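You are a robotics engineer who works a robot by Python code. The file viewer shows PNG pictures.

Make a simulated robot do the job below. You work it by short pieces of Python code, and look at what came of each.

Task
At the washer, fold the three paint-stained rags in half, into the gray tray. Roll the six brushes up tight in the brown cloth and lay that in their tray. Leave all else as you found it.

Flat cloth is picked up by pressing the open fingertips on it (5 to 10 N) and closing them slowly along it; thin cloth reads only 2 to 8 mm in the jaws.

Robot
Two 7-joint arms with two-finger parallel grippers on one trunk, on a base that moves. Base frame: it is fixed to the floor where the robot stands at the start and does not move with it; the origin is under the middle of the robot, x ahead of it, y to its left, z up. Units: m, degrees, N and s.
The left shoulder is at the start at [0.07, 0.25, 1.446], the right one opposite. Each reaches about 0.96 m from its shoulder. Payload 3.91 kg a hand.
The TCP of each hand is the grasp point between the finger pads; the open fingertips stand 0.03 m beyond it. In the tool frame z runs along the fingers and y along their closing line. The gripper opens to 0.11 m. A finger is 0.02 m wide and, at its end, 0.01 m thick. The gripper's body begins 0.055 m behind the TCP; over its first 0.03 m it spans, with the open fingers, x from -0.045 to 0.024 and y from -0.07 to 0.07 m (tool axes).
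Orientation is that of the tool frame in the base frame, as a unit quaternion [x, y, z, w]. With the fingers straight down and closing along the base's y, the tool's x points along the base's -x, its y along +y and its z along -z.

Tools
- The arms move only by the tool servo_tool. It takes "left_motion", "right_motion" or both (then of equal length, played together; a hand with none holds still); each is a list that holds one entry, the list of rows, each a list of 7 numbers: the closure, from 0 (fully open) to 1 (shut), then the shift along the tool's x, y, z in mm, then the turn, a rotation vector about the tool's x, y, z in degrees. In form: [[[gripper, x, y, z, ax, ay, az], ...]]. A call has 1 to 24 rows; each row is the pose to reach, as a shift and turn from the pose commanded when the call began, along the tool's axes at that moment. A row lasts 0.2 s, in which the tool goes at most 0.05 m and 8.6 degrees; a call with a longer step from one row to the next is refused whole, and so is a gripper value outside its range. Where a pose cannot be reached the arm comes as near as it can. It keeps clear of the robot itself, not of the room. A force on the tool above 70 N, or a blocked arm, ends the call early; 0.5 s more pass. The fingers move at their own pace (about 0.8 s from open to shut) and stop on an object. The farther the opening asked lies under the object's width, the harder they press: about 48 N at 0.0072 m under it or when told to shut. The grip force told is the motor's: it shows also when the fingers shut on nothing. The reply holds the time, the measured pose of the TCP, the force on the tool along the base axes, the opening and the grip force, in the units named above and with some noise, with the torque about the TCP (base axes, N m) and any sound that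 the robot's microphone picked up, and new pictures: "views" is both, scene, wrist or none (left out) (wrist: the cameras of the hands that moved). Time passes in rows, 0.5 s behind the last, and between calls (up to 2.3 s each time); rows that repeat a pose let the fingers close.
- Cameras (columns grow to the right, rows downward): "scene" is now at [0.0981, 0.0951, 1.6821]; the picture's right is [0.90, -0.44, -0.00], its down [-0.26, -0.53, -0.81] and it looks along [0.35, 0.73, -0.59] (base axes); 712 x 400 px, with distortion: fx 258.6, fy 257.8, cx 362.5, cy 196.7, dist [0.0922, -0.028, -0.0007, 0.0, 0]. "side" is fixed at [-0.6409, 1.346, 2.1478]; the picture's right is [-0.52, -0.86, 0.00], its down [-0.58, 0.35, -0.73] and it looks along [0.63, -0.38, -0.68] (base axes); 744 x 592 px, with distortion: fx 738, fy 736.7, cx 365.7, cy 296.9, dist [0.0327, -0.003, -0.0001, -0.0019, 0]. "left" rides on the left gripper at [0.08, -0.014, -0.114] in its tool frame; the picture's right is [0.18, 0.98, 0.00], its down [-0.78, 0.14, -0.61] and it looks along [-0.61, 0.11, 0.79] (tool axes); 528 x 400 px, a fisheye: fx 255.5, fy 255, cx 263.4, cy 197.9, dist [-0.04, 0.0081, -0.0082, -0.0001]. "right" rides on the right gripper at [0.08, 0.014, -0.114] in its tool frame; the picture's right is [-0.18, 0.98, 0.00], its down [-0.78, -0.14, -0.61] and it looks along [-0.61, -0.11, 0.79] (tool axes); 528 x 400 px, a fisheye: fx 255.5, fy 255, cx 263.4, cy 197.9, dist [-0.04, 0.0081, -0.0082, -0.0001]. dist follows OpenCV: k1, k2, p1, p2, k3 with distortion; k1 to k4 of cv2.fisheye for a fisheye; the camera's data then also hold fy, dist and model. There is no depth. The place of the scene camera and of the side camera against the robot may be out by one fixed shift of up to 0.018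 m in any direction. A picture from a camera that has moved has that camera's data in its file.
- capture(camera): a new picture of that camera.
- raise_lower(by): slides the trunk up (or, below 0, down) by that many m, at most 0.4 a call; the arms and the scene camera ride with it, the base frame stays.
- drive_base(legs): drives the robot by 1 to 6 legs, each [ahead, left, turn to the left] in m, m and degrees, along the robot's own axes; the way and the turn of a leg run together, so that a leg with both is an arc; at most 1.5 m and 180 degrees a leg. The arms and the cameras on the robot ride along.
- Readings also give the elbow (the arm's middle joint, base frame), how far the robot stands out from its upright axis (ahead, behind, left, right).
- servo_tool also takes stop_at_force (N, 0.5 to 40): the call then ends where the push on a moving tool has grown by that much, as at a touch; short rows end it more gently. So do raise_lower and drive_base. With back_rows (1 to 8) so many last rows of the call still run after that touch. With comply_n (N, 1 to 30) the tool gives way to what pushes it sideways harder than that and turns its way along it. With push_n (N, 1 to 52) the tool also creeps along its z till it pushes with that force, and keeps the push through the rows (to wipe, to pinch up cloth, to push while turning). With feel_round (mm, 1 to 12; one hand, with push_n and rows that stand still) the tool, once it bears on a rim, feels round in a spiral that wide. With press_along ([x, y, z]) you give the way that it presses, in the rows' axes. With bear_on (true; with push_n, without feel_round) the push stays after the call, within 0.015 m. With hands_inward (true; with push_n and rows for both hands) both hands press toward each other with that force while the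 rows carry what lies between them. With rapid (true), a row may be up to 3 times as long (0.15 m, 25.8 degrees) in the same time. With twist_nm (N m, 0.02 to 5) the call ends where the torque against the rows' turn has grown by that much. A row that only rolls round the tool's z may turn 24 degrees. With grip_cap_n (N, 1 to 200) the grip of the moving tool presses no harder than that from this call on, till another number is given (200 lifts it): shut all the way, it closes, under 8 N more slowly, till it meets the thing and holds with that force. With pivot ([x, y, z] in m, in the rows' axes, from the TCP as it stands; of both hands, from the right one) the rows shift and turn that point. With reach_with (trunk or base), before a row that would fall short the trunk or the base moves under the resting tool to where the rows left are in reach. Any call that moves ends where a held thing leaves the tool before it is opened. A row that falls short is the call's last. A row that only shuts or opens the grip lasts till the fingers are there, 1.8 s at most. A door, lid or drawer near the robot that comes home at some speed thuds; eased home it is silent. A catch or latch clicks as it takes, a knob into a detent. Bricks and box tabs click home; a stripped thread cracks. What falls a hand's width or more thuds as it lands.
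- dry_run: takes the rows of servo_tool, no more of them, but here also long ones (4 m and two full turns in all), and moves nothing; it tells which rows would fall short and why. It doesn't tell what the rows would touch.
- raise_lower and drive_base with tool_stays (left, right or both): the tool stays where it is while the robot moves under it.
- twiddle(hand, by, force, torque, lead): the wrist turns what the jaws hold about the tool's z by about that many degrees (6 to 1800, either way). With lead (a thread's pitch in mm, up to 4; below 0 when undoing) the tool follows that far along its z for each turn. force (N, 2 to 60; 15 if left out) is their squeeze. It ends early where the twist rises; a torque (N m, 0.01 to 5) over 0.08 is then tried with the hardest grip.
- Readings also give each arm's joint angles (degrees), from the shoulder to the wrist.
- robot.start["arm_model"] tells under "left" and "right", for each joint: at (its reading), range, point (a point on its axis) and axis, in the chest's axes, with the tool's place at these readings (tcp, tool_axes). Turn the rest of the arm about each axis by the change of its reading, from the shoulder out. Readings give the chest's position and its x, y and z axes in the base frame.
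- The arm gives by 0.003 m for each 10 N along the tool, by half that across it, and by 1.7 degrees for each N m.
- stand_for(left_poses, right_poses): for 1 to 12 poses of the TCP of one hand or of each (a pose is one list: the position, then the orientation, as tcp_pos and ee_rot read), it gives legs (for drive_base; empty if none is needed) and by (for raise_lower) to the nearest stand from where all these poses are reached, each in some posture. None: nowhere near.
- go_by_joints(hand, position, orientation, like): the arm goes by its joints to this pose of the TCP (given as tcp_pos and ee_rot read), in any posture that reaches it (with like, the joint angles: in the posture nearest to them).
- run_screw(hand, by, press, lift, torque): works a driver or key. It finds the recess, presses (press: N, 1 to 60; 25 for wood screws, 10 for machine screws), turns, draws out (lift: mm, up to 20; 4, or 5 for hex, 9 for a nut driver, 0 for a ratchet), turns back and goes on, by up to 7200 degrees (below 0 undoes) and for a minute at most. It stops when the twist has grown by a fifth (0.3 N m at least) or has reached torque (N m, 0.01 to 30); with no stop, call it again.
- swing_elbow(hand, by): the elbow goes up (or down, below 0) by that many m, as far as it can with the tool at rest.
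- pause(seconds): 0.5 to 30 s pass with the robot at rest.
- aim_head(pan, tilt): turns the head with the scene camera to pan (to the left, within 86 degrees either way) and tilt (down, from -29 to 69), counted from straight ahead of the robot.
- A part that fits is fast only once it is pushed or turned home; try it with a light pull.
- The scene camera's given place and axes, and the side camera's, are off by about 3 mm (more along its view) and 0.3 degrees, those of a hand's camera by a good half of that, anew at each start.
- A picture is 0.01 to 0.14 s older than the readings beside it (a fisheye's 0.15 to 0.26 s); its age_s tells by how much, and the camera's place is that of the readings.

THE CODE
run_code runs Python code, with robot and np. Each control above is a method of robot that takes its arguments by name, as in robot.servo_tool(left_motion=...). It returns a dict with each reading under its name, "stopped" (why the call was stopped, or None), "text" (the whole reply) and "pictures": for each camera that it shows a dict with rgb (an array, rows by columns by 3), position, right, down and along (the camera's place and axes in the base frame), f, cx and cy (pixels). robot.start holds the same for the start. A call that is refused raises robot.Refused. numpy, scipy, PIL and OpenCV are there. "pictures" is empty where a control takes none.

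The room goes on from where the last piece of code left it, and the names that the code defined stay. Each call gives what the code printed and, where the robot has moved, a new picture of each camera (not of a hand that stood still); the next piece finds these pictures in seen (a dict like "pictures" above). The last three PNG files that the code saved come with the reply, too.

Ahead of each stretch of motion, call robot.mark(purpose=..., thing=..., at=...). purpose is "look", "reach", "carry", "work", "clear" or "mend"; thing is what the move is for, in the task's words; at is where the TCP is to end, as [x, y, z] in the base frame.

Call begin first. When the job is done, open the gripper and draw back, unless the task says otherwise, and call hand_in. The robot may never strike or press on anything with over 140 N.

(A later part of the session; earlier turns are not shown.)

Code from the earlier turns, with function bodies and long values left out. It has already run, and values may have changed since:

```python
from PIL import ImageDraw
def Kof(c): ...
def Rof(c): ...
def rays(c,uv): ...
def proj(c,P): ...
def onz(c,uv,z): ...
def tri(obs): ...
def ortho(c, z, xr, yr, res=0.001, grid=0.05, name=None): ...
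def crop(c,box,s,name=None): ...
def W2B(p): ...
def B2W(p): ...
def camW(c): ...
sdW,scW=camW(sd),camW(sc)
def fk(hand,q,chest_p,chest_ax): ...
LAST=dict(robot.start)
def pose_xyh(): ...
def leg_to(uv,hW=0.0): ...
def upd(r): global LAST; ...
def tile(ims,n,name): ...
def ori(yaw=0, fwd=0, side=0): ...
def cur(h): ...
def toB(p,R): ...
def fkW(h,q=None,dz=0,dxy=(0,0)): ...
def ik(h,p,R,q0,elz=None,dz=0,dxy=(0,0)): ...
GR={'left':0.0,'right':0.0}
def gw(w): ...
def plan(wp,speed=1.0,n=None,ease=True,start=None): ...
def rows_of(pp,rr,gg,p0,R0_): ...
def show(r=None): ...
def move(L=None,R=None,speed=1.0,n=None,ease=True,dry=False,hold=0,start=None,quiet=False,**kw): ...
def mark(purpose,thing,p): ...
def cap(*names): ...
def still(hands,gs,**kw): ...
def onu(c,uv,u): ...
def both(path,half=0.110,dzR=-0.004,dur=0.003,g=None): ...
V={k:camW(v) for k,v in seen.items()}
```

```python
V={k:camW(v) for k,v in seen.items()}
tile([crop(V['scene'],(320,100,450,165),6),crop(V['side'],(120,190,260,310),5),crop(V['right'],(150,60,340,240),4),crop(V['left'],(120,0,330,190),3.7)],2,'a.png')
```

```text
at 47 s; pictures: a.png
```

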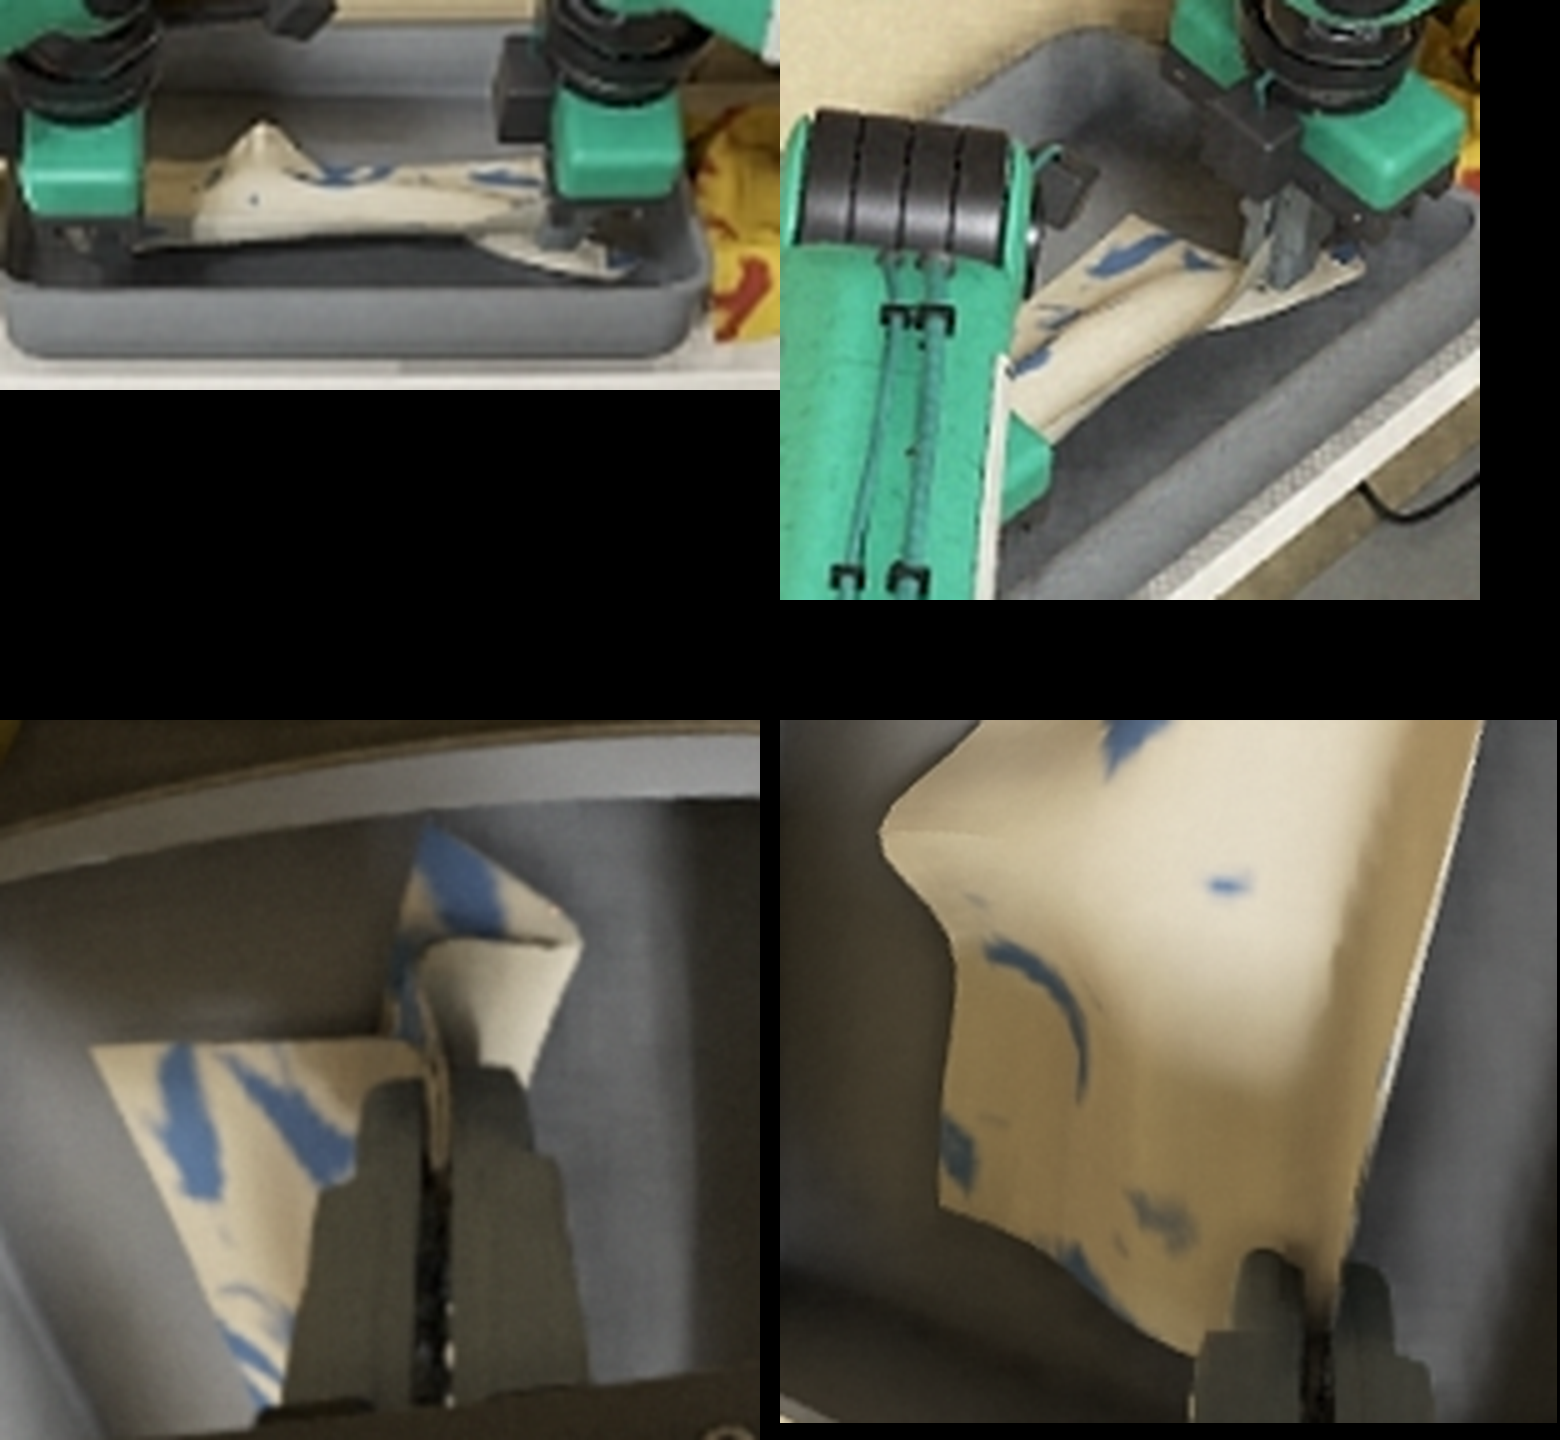

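```python
mark('mend','white paint-stained rag',(0.26,0.23,1.30))
r=move(**both([(0.39,0.122,1.30,15),(0.33,0.122,1.345,12),(0.25,0.120,1.33,10),(0.215,0.120,1.295,10)],half=0.1115),speed=0.8,quiet=True)
r=upd(robot.drive_base(legs=[[0.04,0,0]])); show(r); print(pose_xyh())
```

```text
L [0.2577 0.2313 1.2952] z [ 0.17  0.   -0.99] y [-0.99 -0.   -0.17] F [-0.  -2.7 -1. ] w 0.0026 gf 47.9 q [  81   26  -72   99   74 -102  159] el [0.08 0.56 1.39]
R [0.2601 0.008  1.2907] z [ 0.17  0.   -0.99] y [-0.99  0.   -0.17] F [ 0.2  3.  -0.4] w 0.0026 gf 48.0 q [ 81  35 -72 102  76 -99 -27] el [ 0.05 -0.31  1.4 ]
t 51.2 chest z 1.4443 stopped None []
(array([-0.3534,  0.1603]), -0.6000000000000014)
at 51 s; pictures: scene, right, left, side
```

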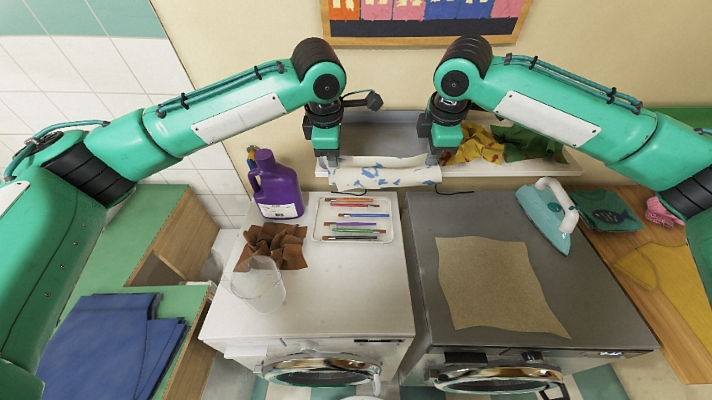

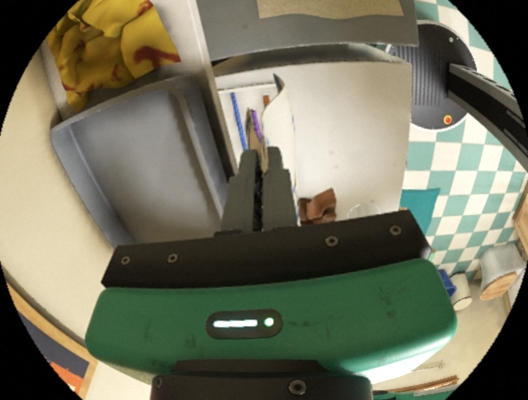

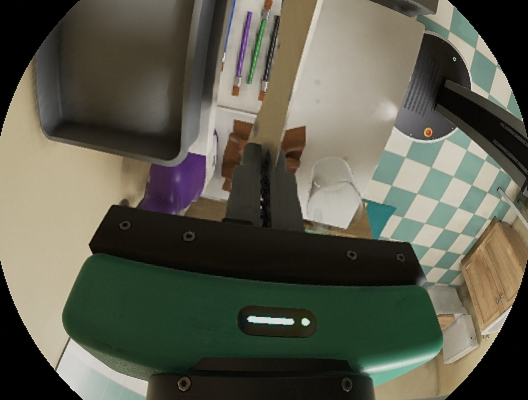

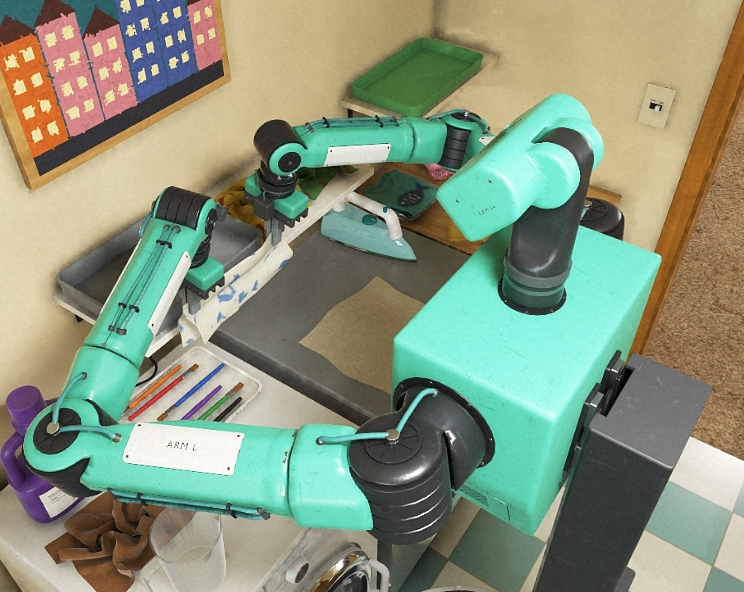

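```python
mark('carry','white paint-stained rag',(0.483,0.232,1.218))
r=move(**both([(0.31,0.120,1.278,10),(0.37,0.120,1.262,10),(0.43,0.120,1.236,11),(0.483,0.120,1.220,12)],half=0.1115),speed=0.45)
V=cap('scene','side','left','right')
tile([crop(V['scene'],(320,100,460,175),5.5),crop(V['side'],(50,180,260,340),3.6),crop(V['right'],(170,40,420,240),3),crop(V['left'],(200,0,450,200),3)],2,'a.png')
```

```text
L [0.4813 0.2316 1.2214] z [ 0.21 -0.   -0.98] y [-0.98 -0.   -0.21] F [ 0.  -1.7  0.1] w 0.0026 gf 47.9 q [ 82   5 -73  39  66 -83 124] el [0.11 0.42 1.39]
R [0.4852 0.0085 1.2178] z [ 0.21  0.01 -0.98] y [-0.98 -0.   -0.21] F [-0.7  2.2  1.5] w 0.0026 gf 47.9 q [ 82  11 -74  42  68 -82 -61] el [ 0.11 -0.15  1.39]
t 54.7 chest z 1.4447 stopped None ["left joints allow a turn about the tool's z of: [290.0, -50.0]", "right joints allow a turn about the tool's z of: [240.0, -110.0]"]
at 55 s; pictures: scene, right, left, side, a.png
```

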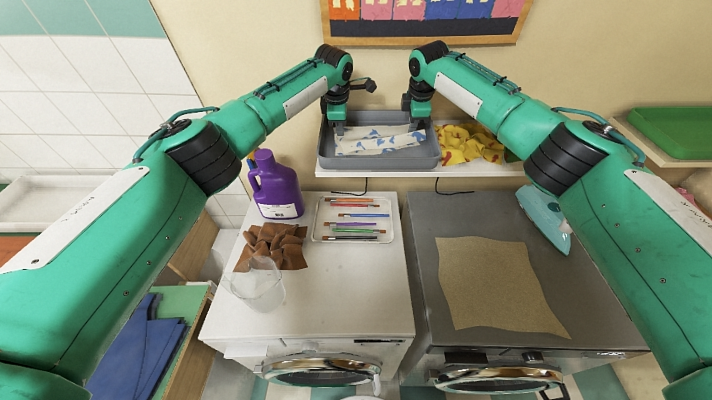

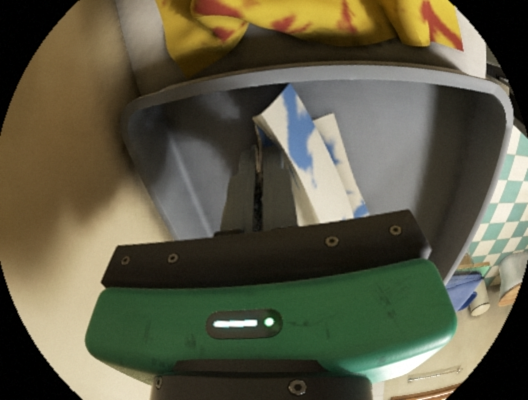

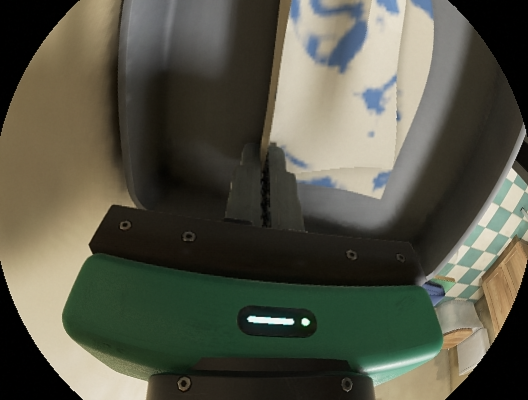

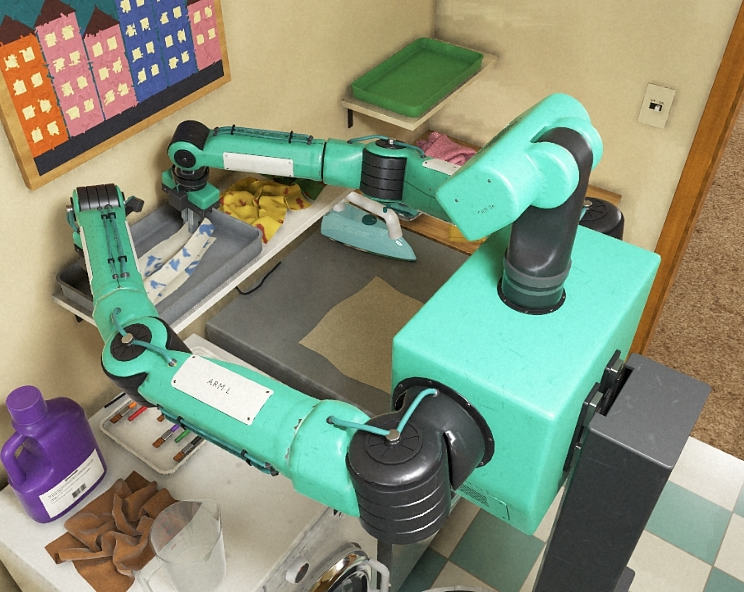

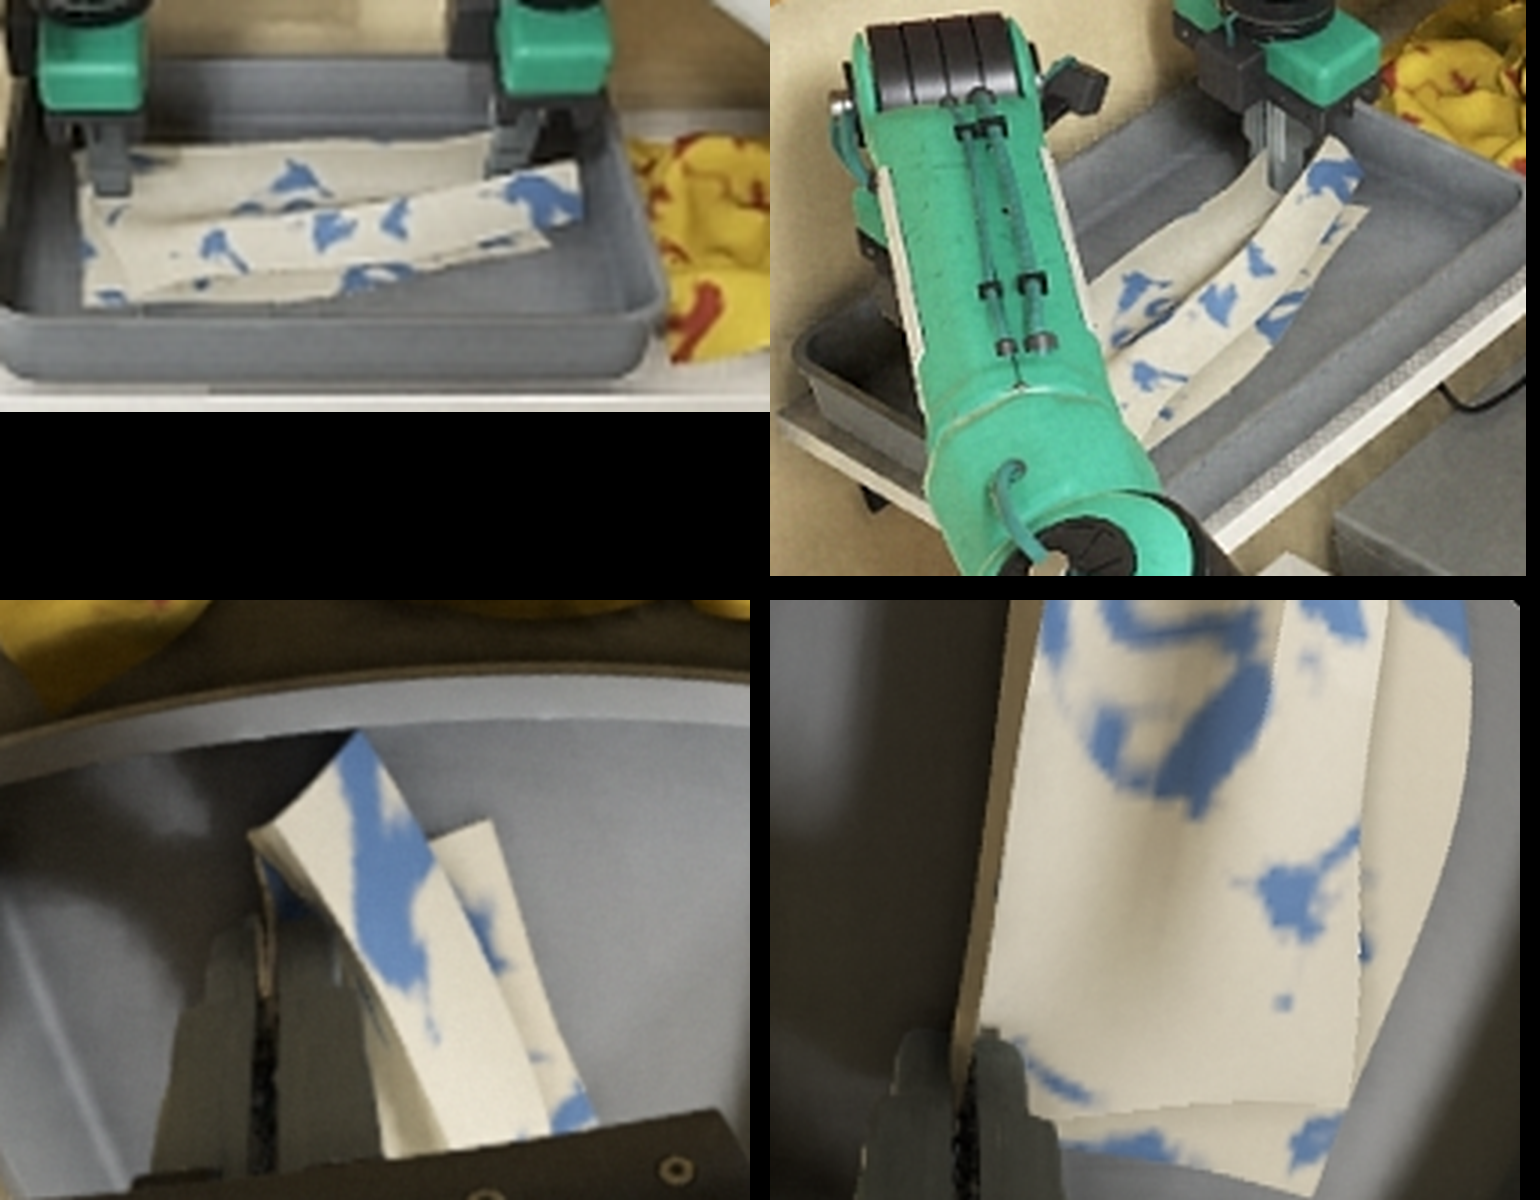

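```python
mark('clear','white paint-stained rag',(0.36,0.2,1.36))
d=both([(0.484,0.120,1.223,12)],half=0.1115,g=gw(0.03))
r=move(**d,n=3,quiet=True)
r=move(L=[((0.492,0.2315,1.25),ori(90,12)),((0.485,0.228,1.30),ori(90,12)),((0.36,0.20,1.36),ori(75,12))],R=[((0.495,0.0085,1.246),ori(90,12)),((0.488,0.005,1.296),ori(90,12)),((0.36,-0.05,1.36),ori(75,12))],speed=0.6)
V=cap('scene','side','left','right')
tile([crop(V['scene'],(310,100,460,175),5.2),crop(V['side'],(50,180,260,340),3.6),ortho(V['left'],1.187,(0.3,0.58),(-0.08,0.3),res=0.0005),ortho(V['right'],1.187,(0.3,0.58),(-0.08,0.3),res=0.0005)],2,'a.png')
```

```text
L [0.3581 0.1993 1.3594] z [ 0.21  0.   -0.98] y [-0.94  0.26 -0.21] F [ 0.4  0.6 -0.4] w 0.0296 gf 0.1 q [  89   16  -72   75   73 -100  131] el [0.11 0.49 1.44]
R [ 0.3588 -0.0489  1.3599] z [ 0.21 -0.   -0.98] y [-0.94  0.26 -0.2 ] F [0.1 0.2 0.1] w 0.0296 gf 0.0 q [  87   32  -70   82   75 -100  -30] el [ 0.06 -0.29  1.44]
t 59.5 chest z 1.4446 stopped None ["left joints allow a turn about the tool's z of: [300.0, -50.0]", "right joints allow a turn about the tool's z of: [210.0, -140.0]"]
at 60 s; pictures: scene, right, left, side, a.png
```

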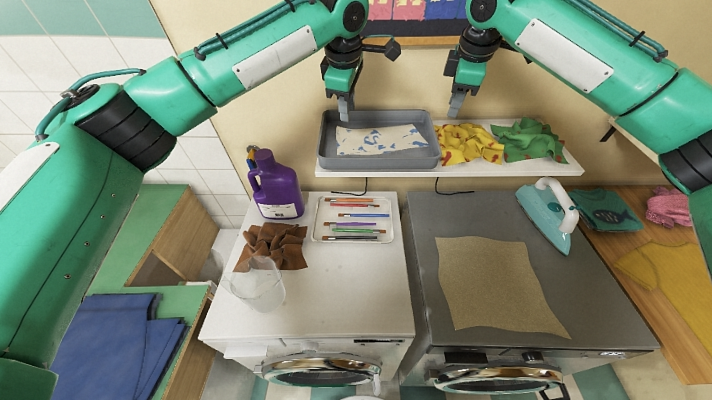

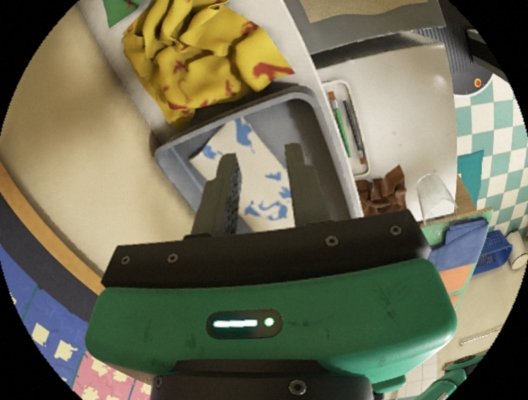

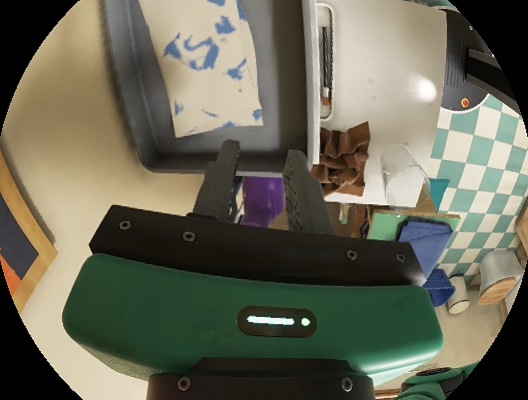

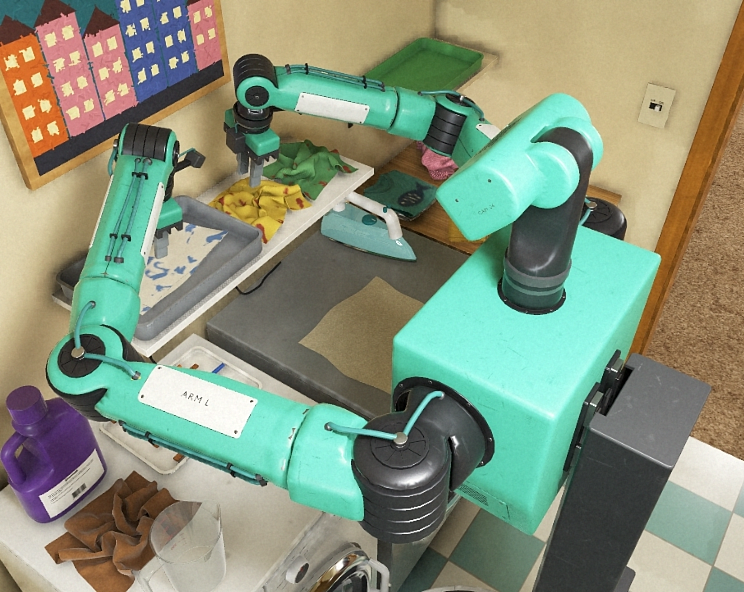

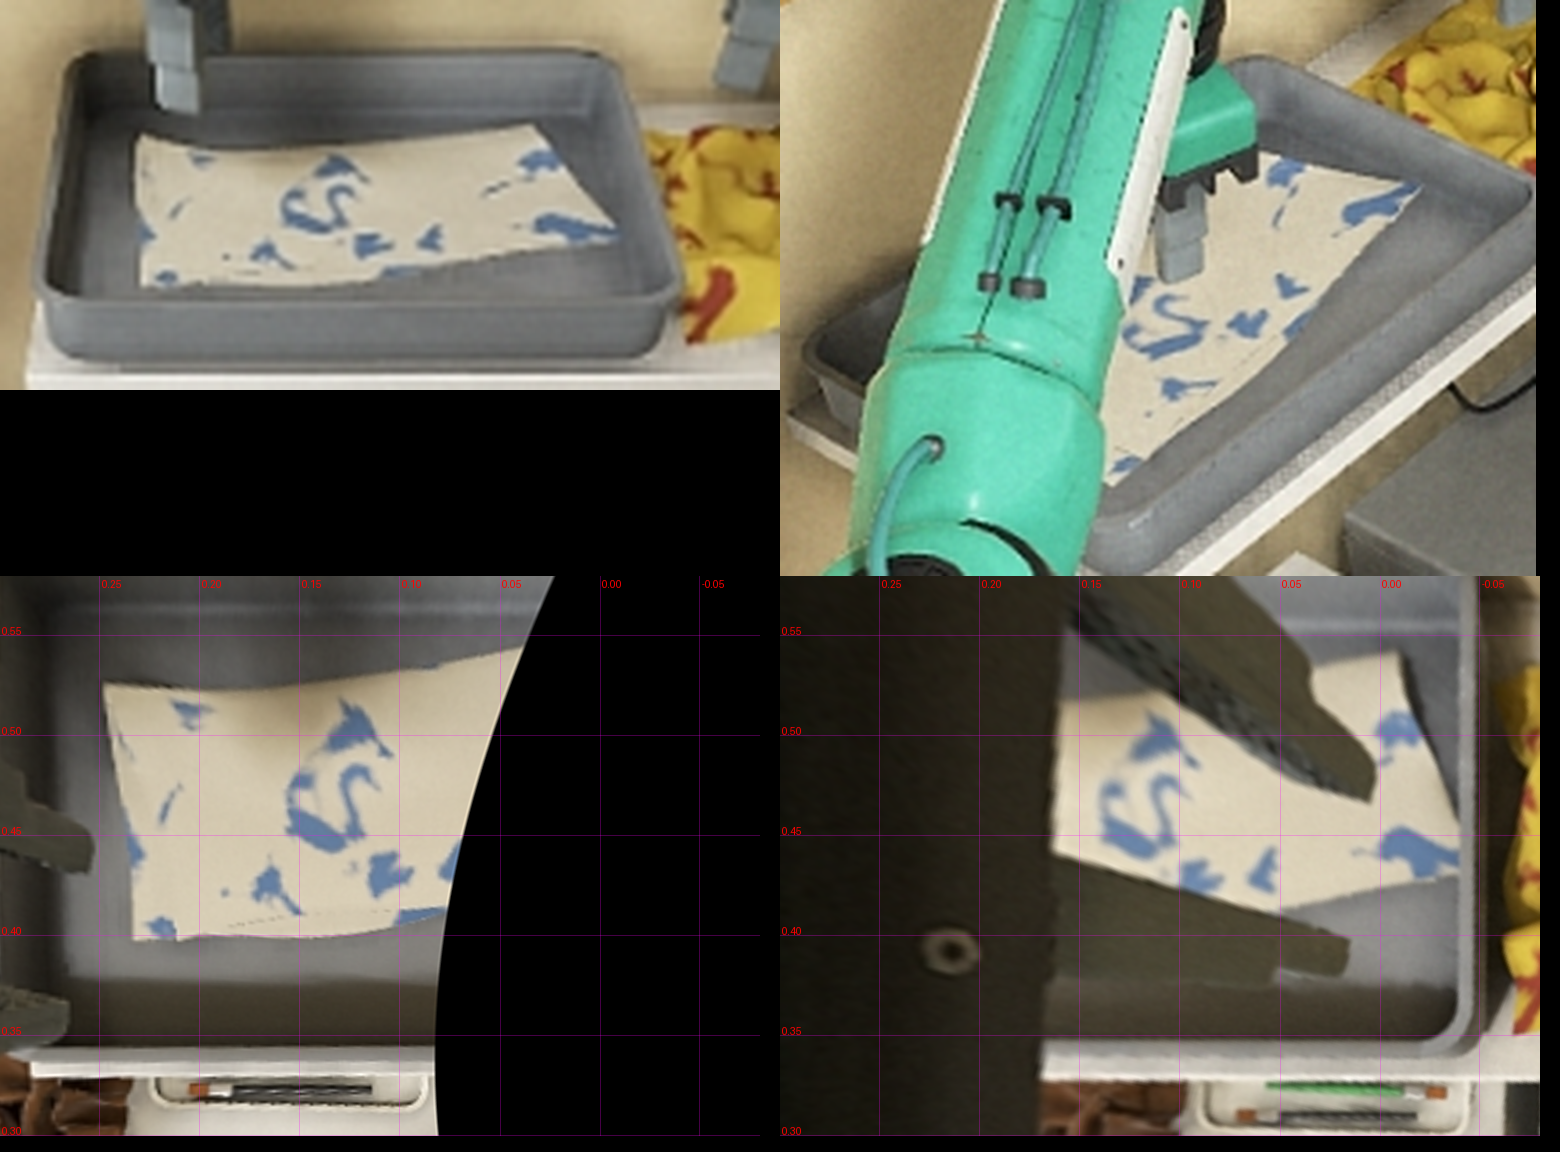

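```python
tile([ortho(V['right'],1.183,(0.29,0.58),(-0.3,-0.02),res=0.0004,grid=0.02),ortho(V['scene'],1.183,(0.29,0.58),(-0.3,-0.02),res=0.0004,grid=0.02)],2,'a.png')
tile([crop(V['right'],(110,0,310,140),4),crop(sdW,(195,130,375,260),4.4)],2,'b.png')
S3=dict(V)
```

```text
at 60 s; pictures: a.png, b.png
```

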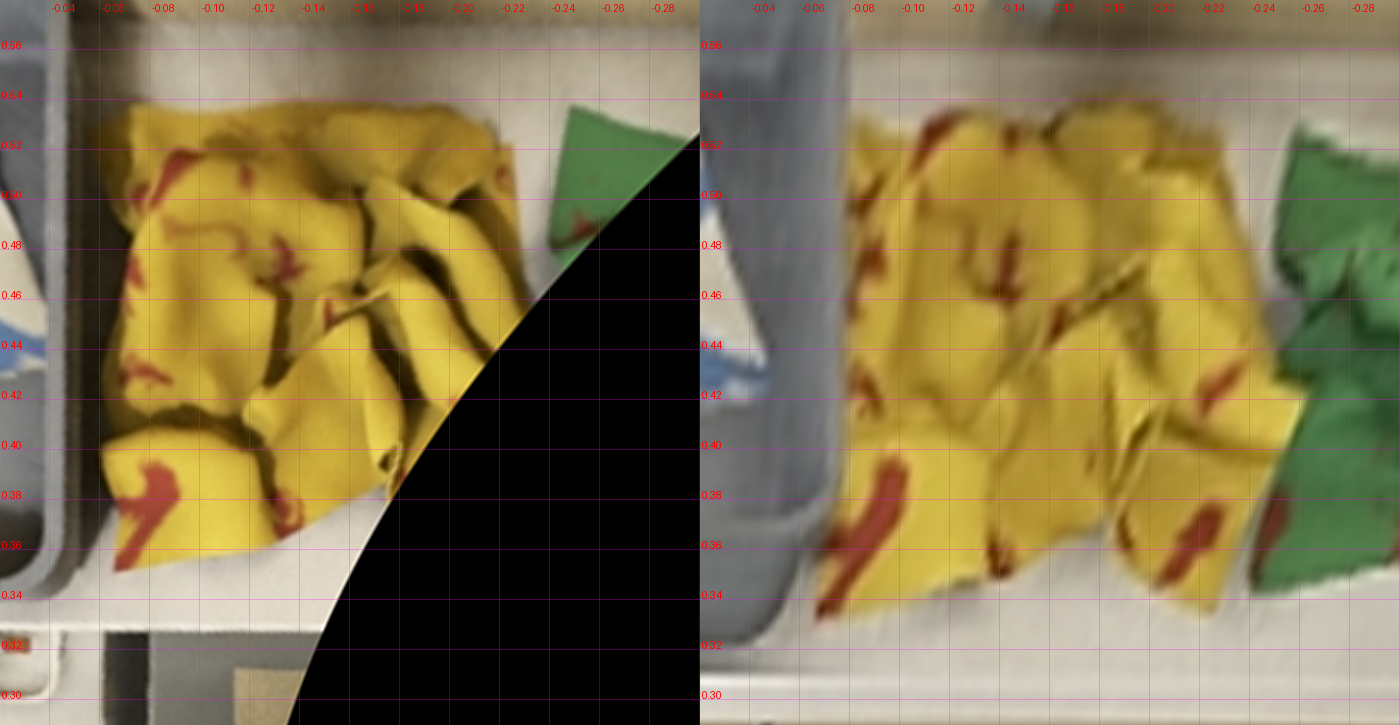

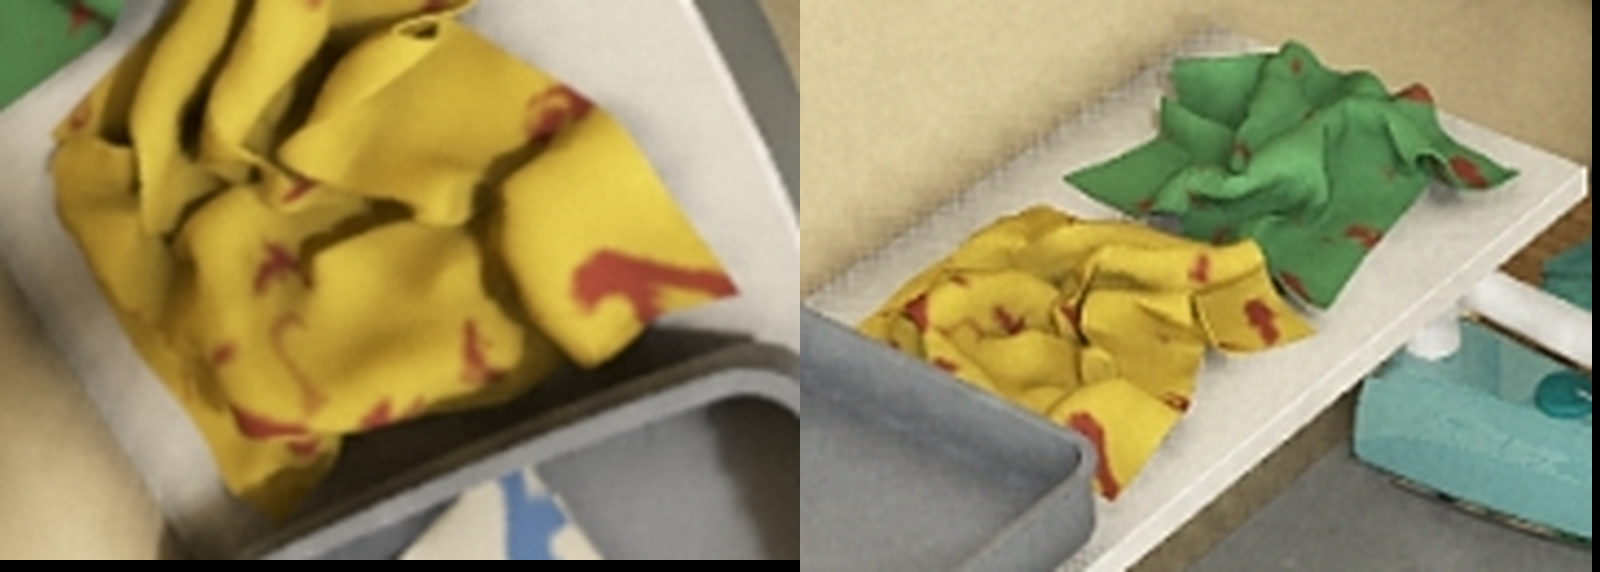

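```python
def tips(h):
    p,R=cur(h); w=LAST[h+'_grip_width']/2; out=[]
    for s in (-1,1):
        out.append([p+R.apply([x,s*y,0.03]) for x,y in ((-.01,w),(.01,w),(.01,w+.01),(-.01,w+.01))])
    return np.array(out)
def overlay(c,box,s,polys=(),pts=()):
    I=crop(c,box,s); D=ImageDraw.Draw(I)
    f=lambda P:[tuple(x) for x in (proj(c,P)+0.5-np.array(box[:2]))*s]
    for P in polys:
        q=f(P); D.line(q+q[:1],fill=(255,0,0),width=1)
    for P in pts:
        x,y=f([P])[0]; D.ellipse((x-3,y-3,x+3,y+3),outline=(255,0,255))
    return I
T=list(tips('left'))+list(tips('right'))
tile([overlay(V['scene'],(325,90,365,130),12,T),overlay(V['scene'],(435,85,475,125),12,T),overlay(V['side'],(140,225,180,265),12,T),overlay(V['side'],(230,155,270,195),12,T),overlay(V['left'],(200,120,330,200),3.6,T),overlay(V['right'],(200,120,330,200),3.6,T)],3,'a.png')
print(tri([(V['right'],(294,73)),(V['scene'],(441.5,166))]), tri([(V['right'],(294,73)),(sdW,(265.5,242.5))]), tri([(V['scene'],(441.5,166)),(sdW,(265.5,242.5))]))
print(onz(sdW,[(265.5,242.5),(311.5,206),(314,200),(358,169.5)],1.178))
```

```text
(array([ 0.3507, -0.0678,  1.1702]), [0.0057, 0.0057]) (array([ 0.3461, -0.0696,  1.1855]), [0.0062, 0.0062]) (array([ 0.3344, -0.0671,  1.1857]), [0.0041, 0.0041])
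[[ 0.3462 -0.0781  1.178 ]
 [ 0.3465 -0.2349  1.178 ]
 [ 0.3559 -0.2561  1.178 ]
 [ 0.3457 -0.4128  1.178 ]]
at 60 s; pictures: a.png
```

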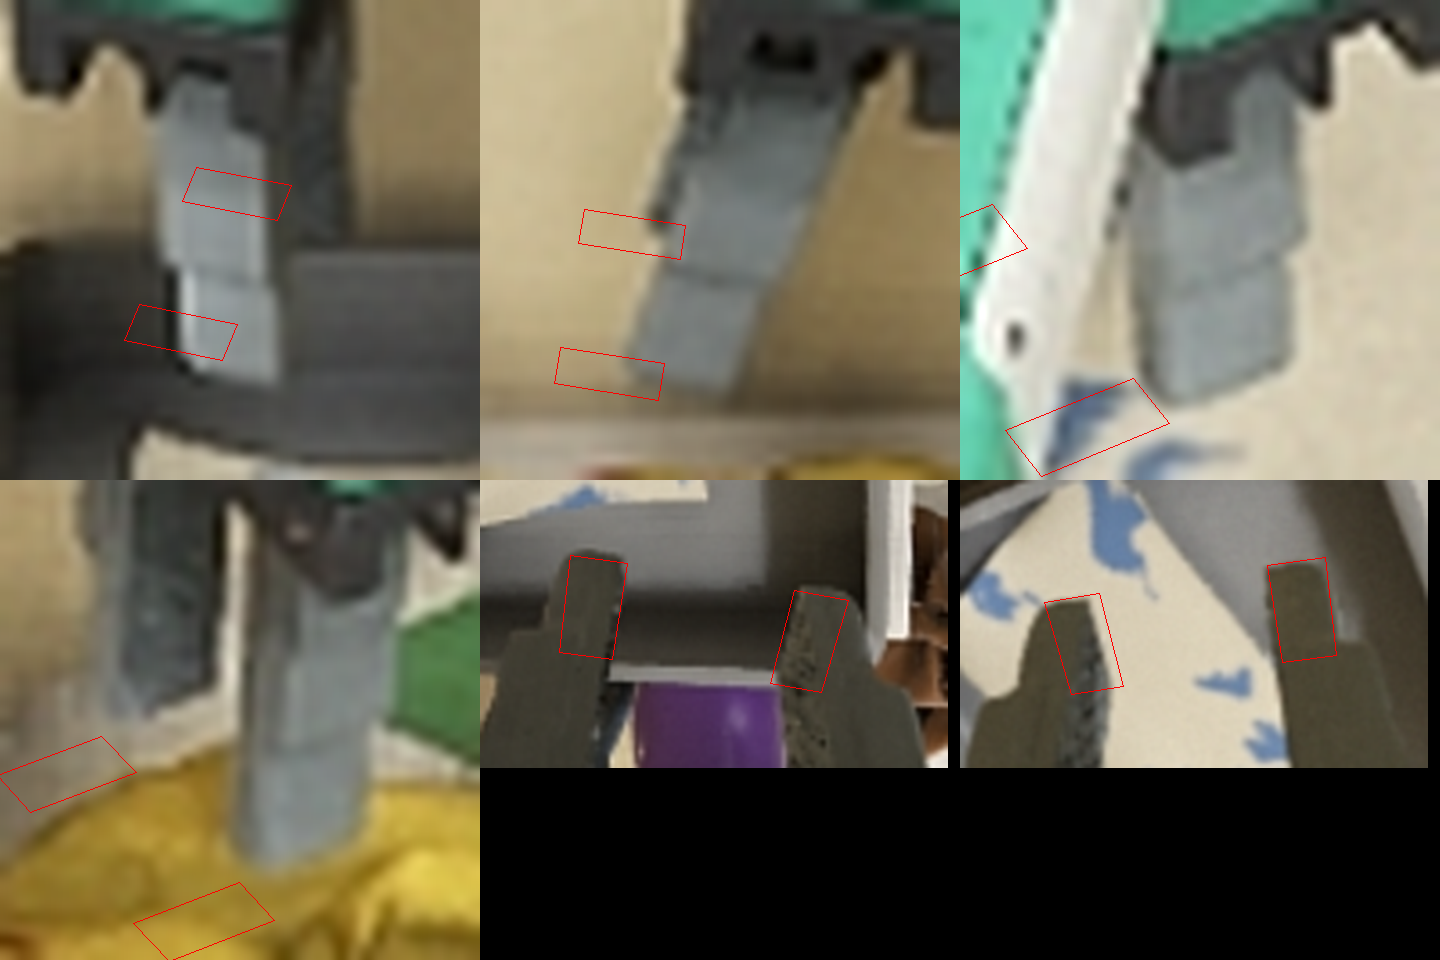

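```python
OFF={'scene':np.array([0.008,0.010,0.]),'side':np.array([0.008,0.018,0.])}
def views(d=None):
    d=d or seen; o={}
    for k,v in d.items():
        c=camW(v); c['position']=c['position']+OFF.get(k,0); o[k]=c
    return o
def cap(*names): return views({n:robot.capture(camera=n)['pictures'][n] for n in names})
mark('reach','yellow paint-stained rag',(0.372,-0.083,1.205))
r=upd(robot.drive_base(legs=[leg_to((-0.355,0.015))])); print(pose_xyh(), r['stopped'])
d=dict(L=[((0.34,0.03,1.33),ori(5,6),gw(0.04)),((0.365,-0.065,1.275),ori(-75,0),gw(0.055))],R=[((0.36,-0.215,1.33),ori(80,6),gw(0.04)),((0.368,-0.218,1.275),ori(80,0),gw(0.055))])
rr=move(**d,dry=True)
if 'every row' in rr['text']: r=move(**d)
```

```text
(array([-0.3585,  0.0092]), -0.20000000000000284) None
21 rows: every row is in reach
L [ 0.3655 -0.0627  1.2749] z [-0. -0. -1.] y [ 0.97  0.26 -0.  ] F [ 0.2  0.1 -0.3] w 0.0548 gf 0.0 q [ 88  -4 -81  48  83 -95 -24] el [0.11 0.21 1.44]
R [ 0.368  -0.2154  1.2756] z [ 0.01 -0.   -1.  ] y [-0.98  0.18 -0.01] F [0.  0.1 0.1] w 0.0551 gf 0.0 q [  82   31  -71   72   78 -101  -41] el [ 0.07 -0.43  1.4 ]
t 66.1 chest z 1.4452 stopped None ["left joints allow a turn about the tool's z of: [140.0, -200.0]", "right joints allow a turn about the tool's z of: [220.0, -130.0]"]
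at 66 s; pictures: scene, right, left, side
```

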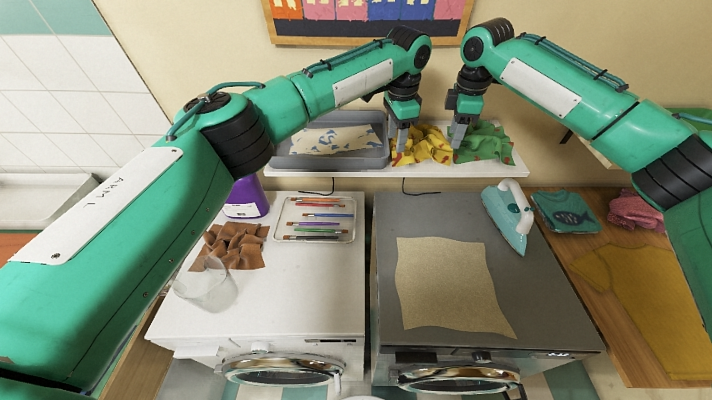

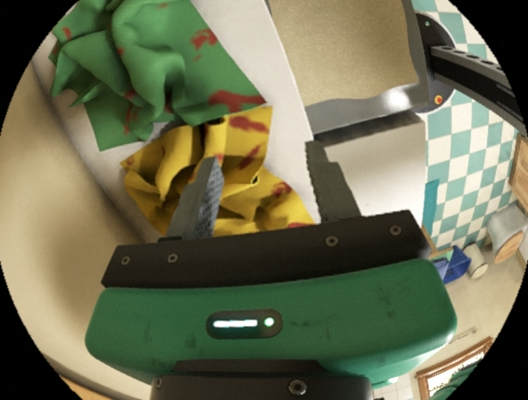

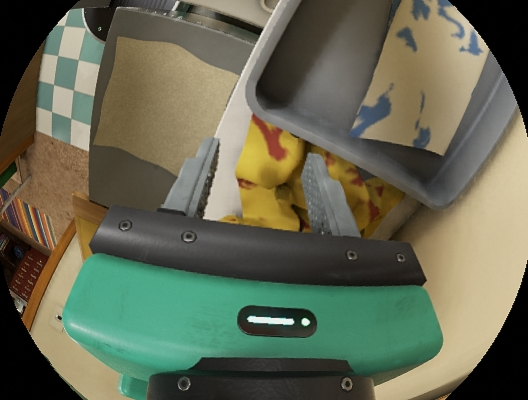

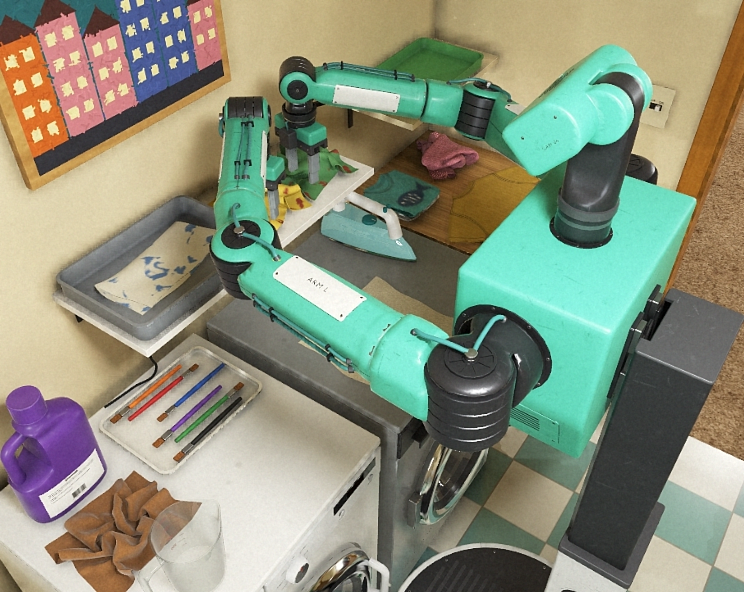

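```python
V=views(); S4=dict(V)
print(tri([(V['right'],(272,106)),(V['scene'],(449,166))]))
print(tri([(V['left'],(252,112)),(V['scene'],(391.5,167))]), tri([(V['left'],(252,112)),(S3['right'],(294,73))]))
tile([ortho(V['left'],1.177,(0.29,0.5),(-0.2,0.02),res=0.0003,grid=0.02),ortho(V['right'],1.177,(0.29,0.56),(-0.44,-0.1),res=0.0004,grid=0.02)],2,'a.png')
tile([crop(V['left'],(200,90,380,240),4),crop(V['right'],(110,50,320,240),3.6)],2,'b.png')
```

```text
(array([ 0.3582, -0.2239,  1.1675]), [0.001, 0.001])
(array([ 0.3513, -0.0604,  1.1719]), [0.0001, 0.0001]) (array([ 0.3532, -0.0621,  1.167 ]), [0.0015, 0.0015])
at 66 s; pictures: a.png, b.png
```

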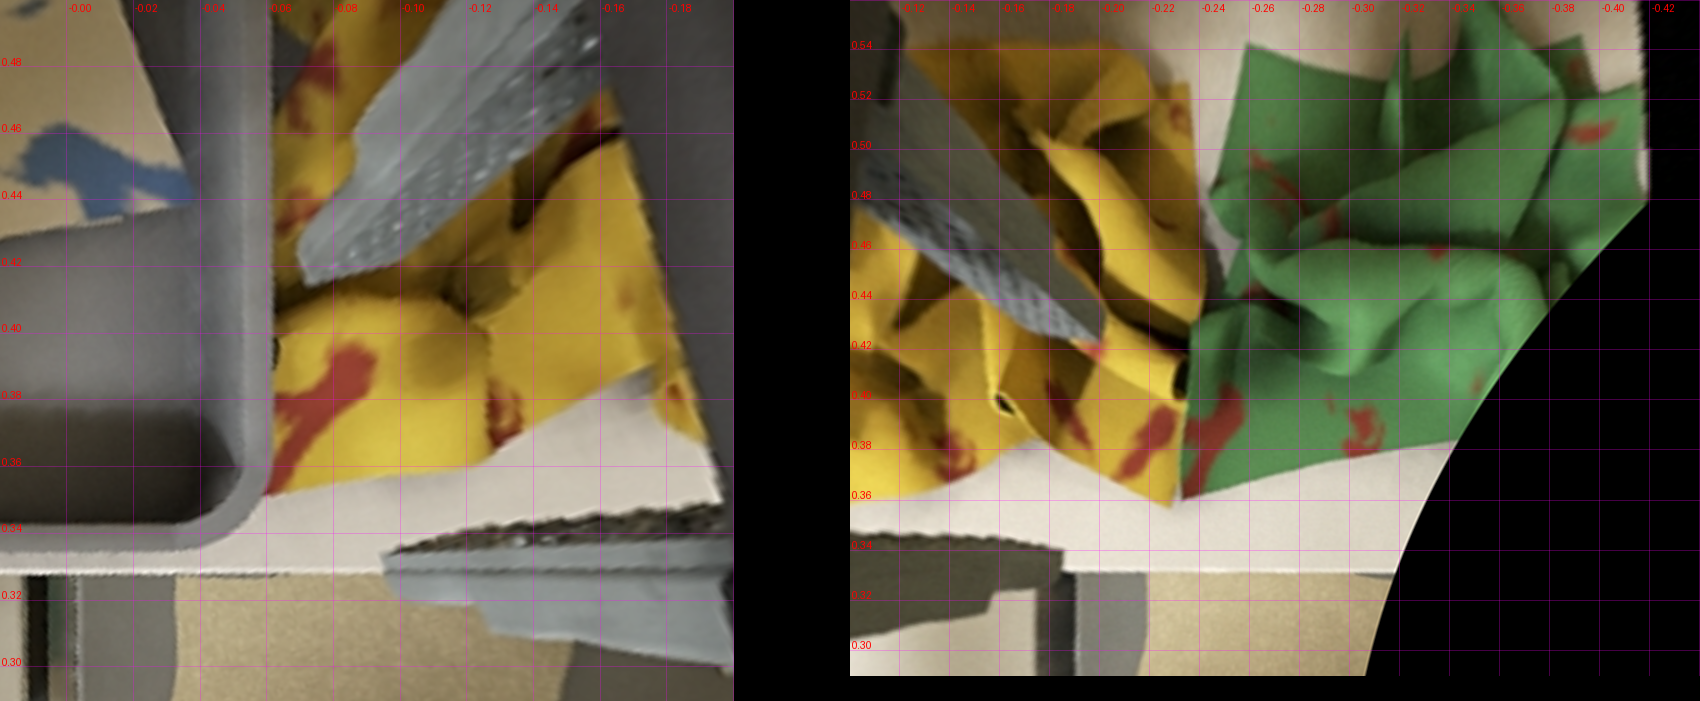

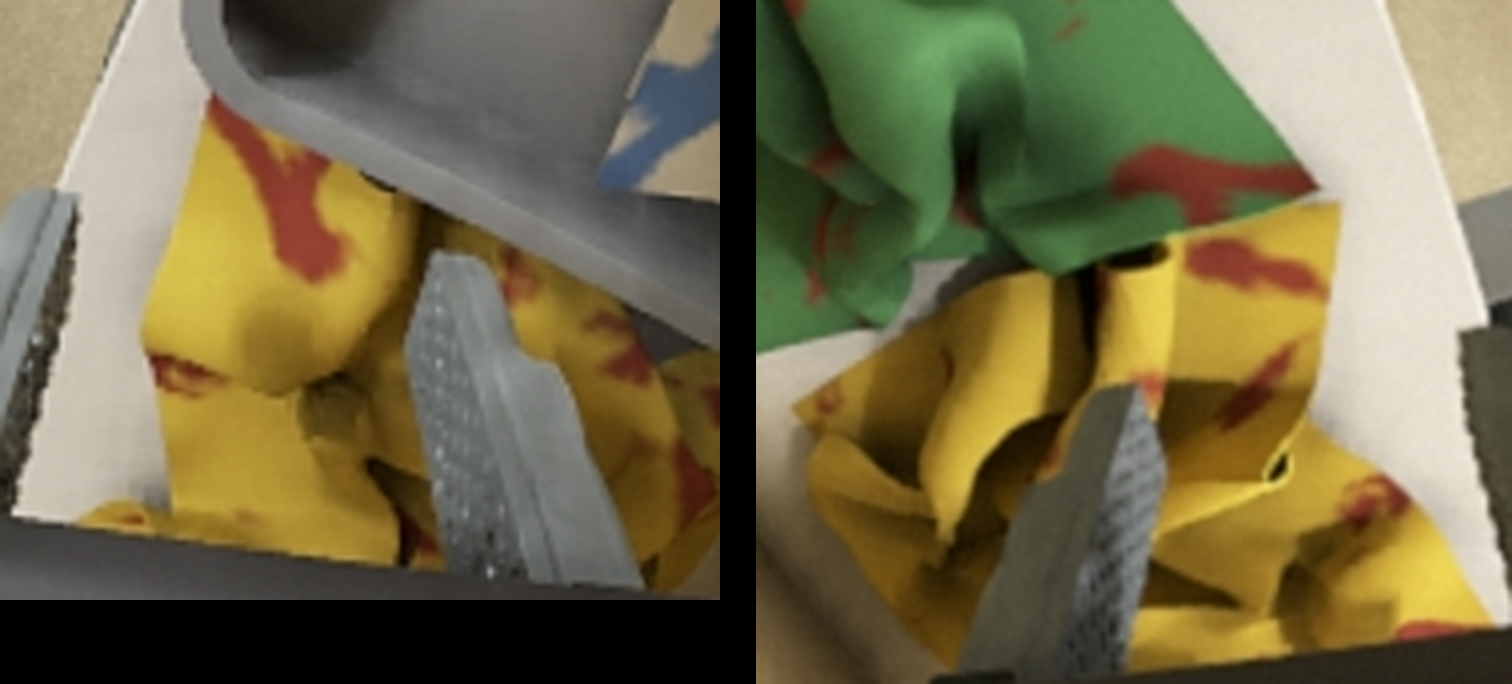

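```python
mark('reach','yellow paint-stained rag',(0.375,-0.077,1.2))
d=dict(L=[((0.375,-0.077,1.235),ori(-84),gw(0.056)),((0.375,-0.077,1.208),ori(-84),gw(0.056))],R=[((0.378,-0.210,1.235),ori(90),gw(0.06)),((0.378,-0.210,1.208),ori(90),gw(0.06))])
rr=move(**d,dry=True)
if 'every row' in rr['text']:
    r=move(**d,speed=0.7)
    def pinch(hands,push=7,n0=5,rate=0.0042):
        w={h:(1-GR[h])*0.11 for h in hands}; n=int(np.ceil(max(w.values())/rate))
        gs={h:[GR[h]]*n0+list(np.linspace(GR[h],1,n+1)[1:])+[1,1] for h in hands}; N=n0+n+2
        for a in range(0,N,24): r=still(hands,{h:g[a:a+24] for h,g in gs.items()},push_n=push)
        return r
    r=pinch(['left','right'],7,6)
```

```text
4 rows: every row is in reach
L [ 0.3756 -0.0777  1.2085] z [ 0.  0. -1.] y [0.99 0.11 0.  ] F [ 0.3  0.2 -0.2] w 0.0548 gf 0.0 q [ 84  -8 -83  40  80 -90 -36] el [0.11 0.18 1.4 ]
R [ 0.3775 -0.2105  1.2074] z [-0.01  0.   -1.  ] y [-1.   -0.    0.01] F [ 0.2  0.1 -0.1] w 0.0612 gf 0.1 q [ 78  29 -74  68  77 -95 -53] el [ 0.07 -0.42  1.37]
t 67.7 chest z 1.4442 stopped None ["left joints allow a turn about the tool's z of: [130.0, -210.0]", "right joints allow a turn about the tool's z of: [140.0, -120.0]"]
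L [ 0.3747 -0.0772  1.2066] z [ 0.  0. -1.] y [1.  0.1 0. ] F [ 1.7 -0.4  8.1] w 0.0023 gf 48.1 q [ 83  -8 -82  40  79 -90 -37] el [0.11 0.18 1.4 ]
R [ 0.3778 -0.2094  1.1975] z [-0. -0. -1.] y [-1. -0.  0.] F [0.1 0.7 6.1] w 0.0026 gf 47.8 q [ 77  29 -74  68  76 -94 -53] el [ 0.07 -0.41  1.37]
t 80.3 chest z 1.4444 stopped None ["left joints allow a turn about the tool's z of: [130.0, -150.0]", "right joints allow a turn about the tool's z of: [150.0, -110.0]"]
at 80 s; pictures: scene, right, left, side
```

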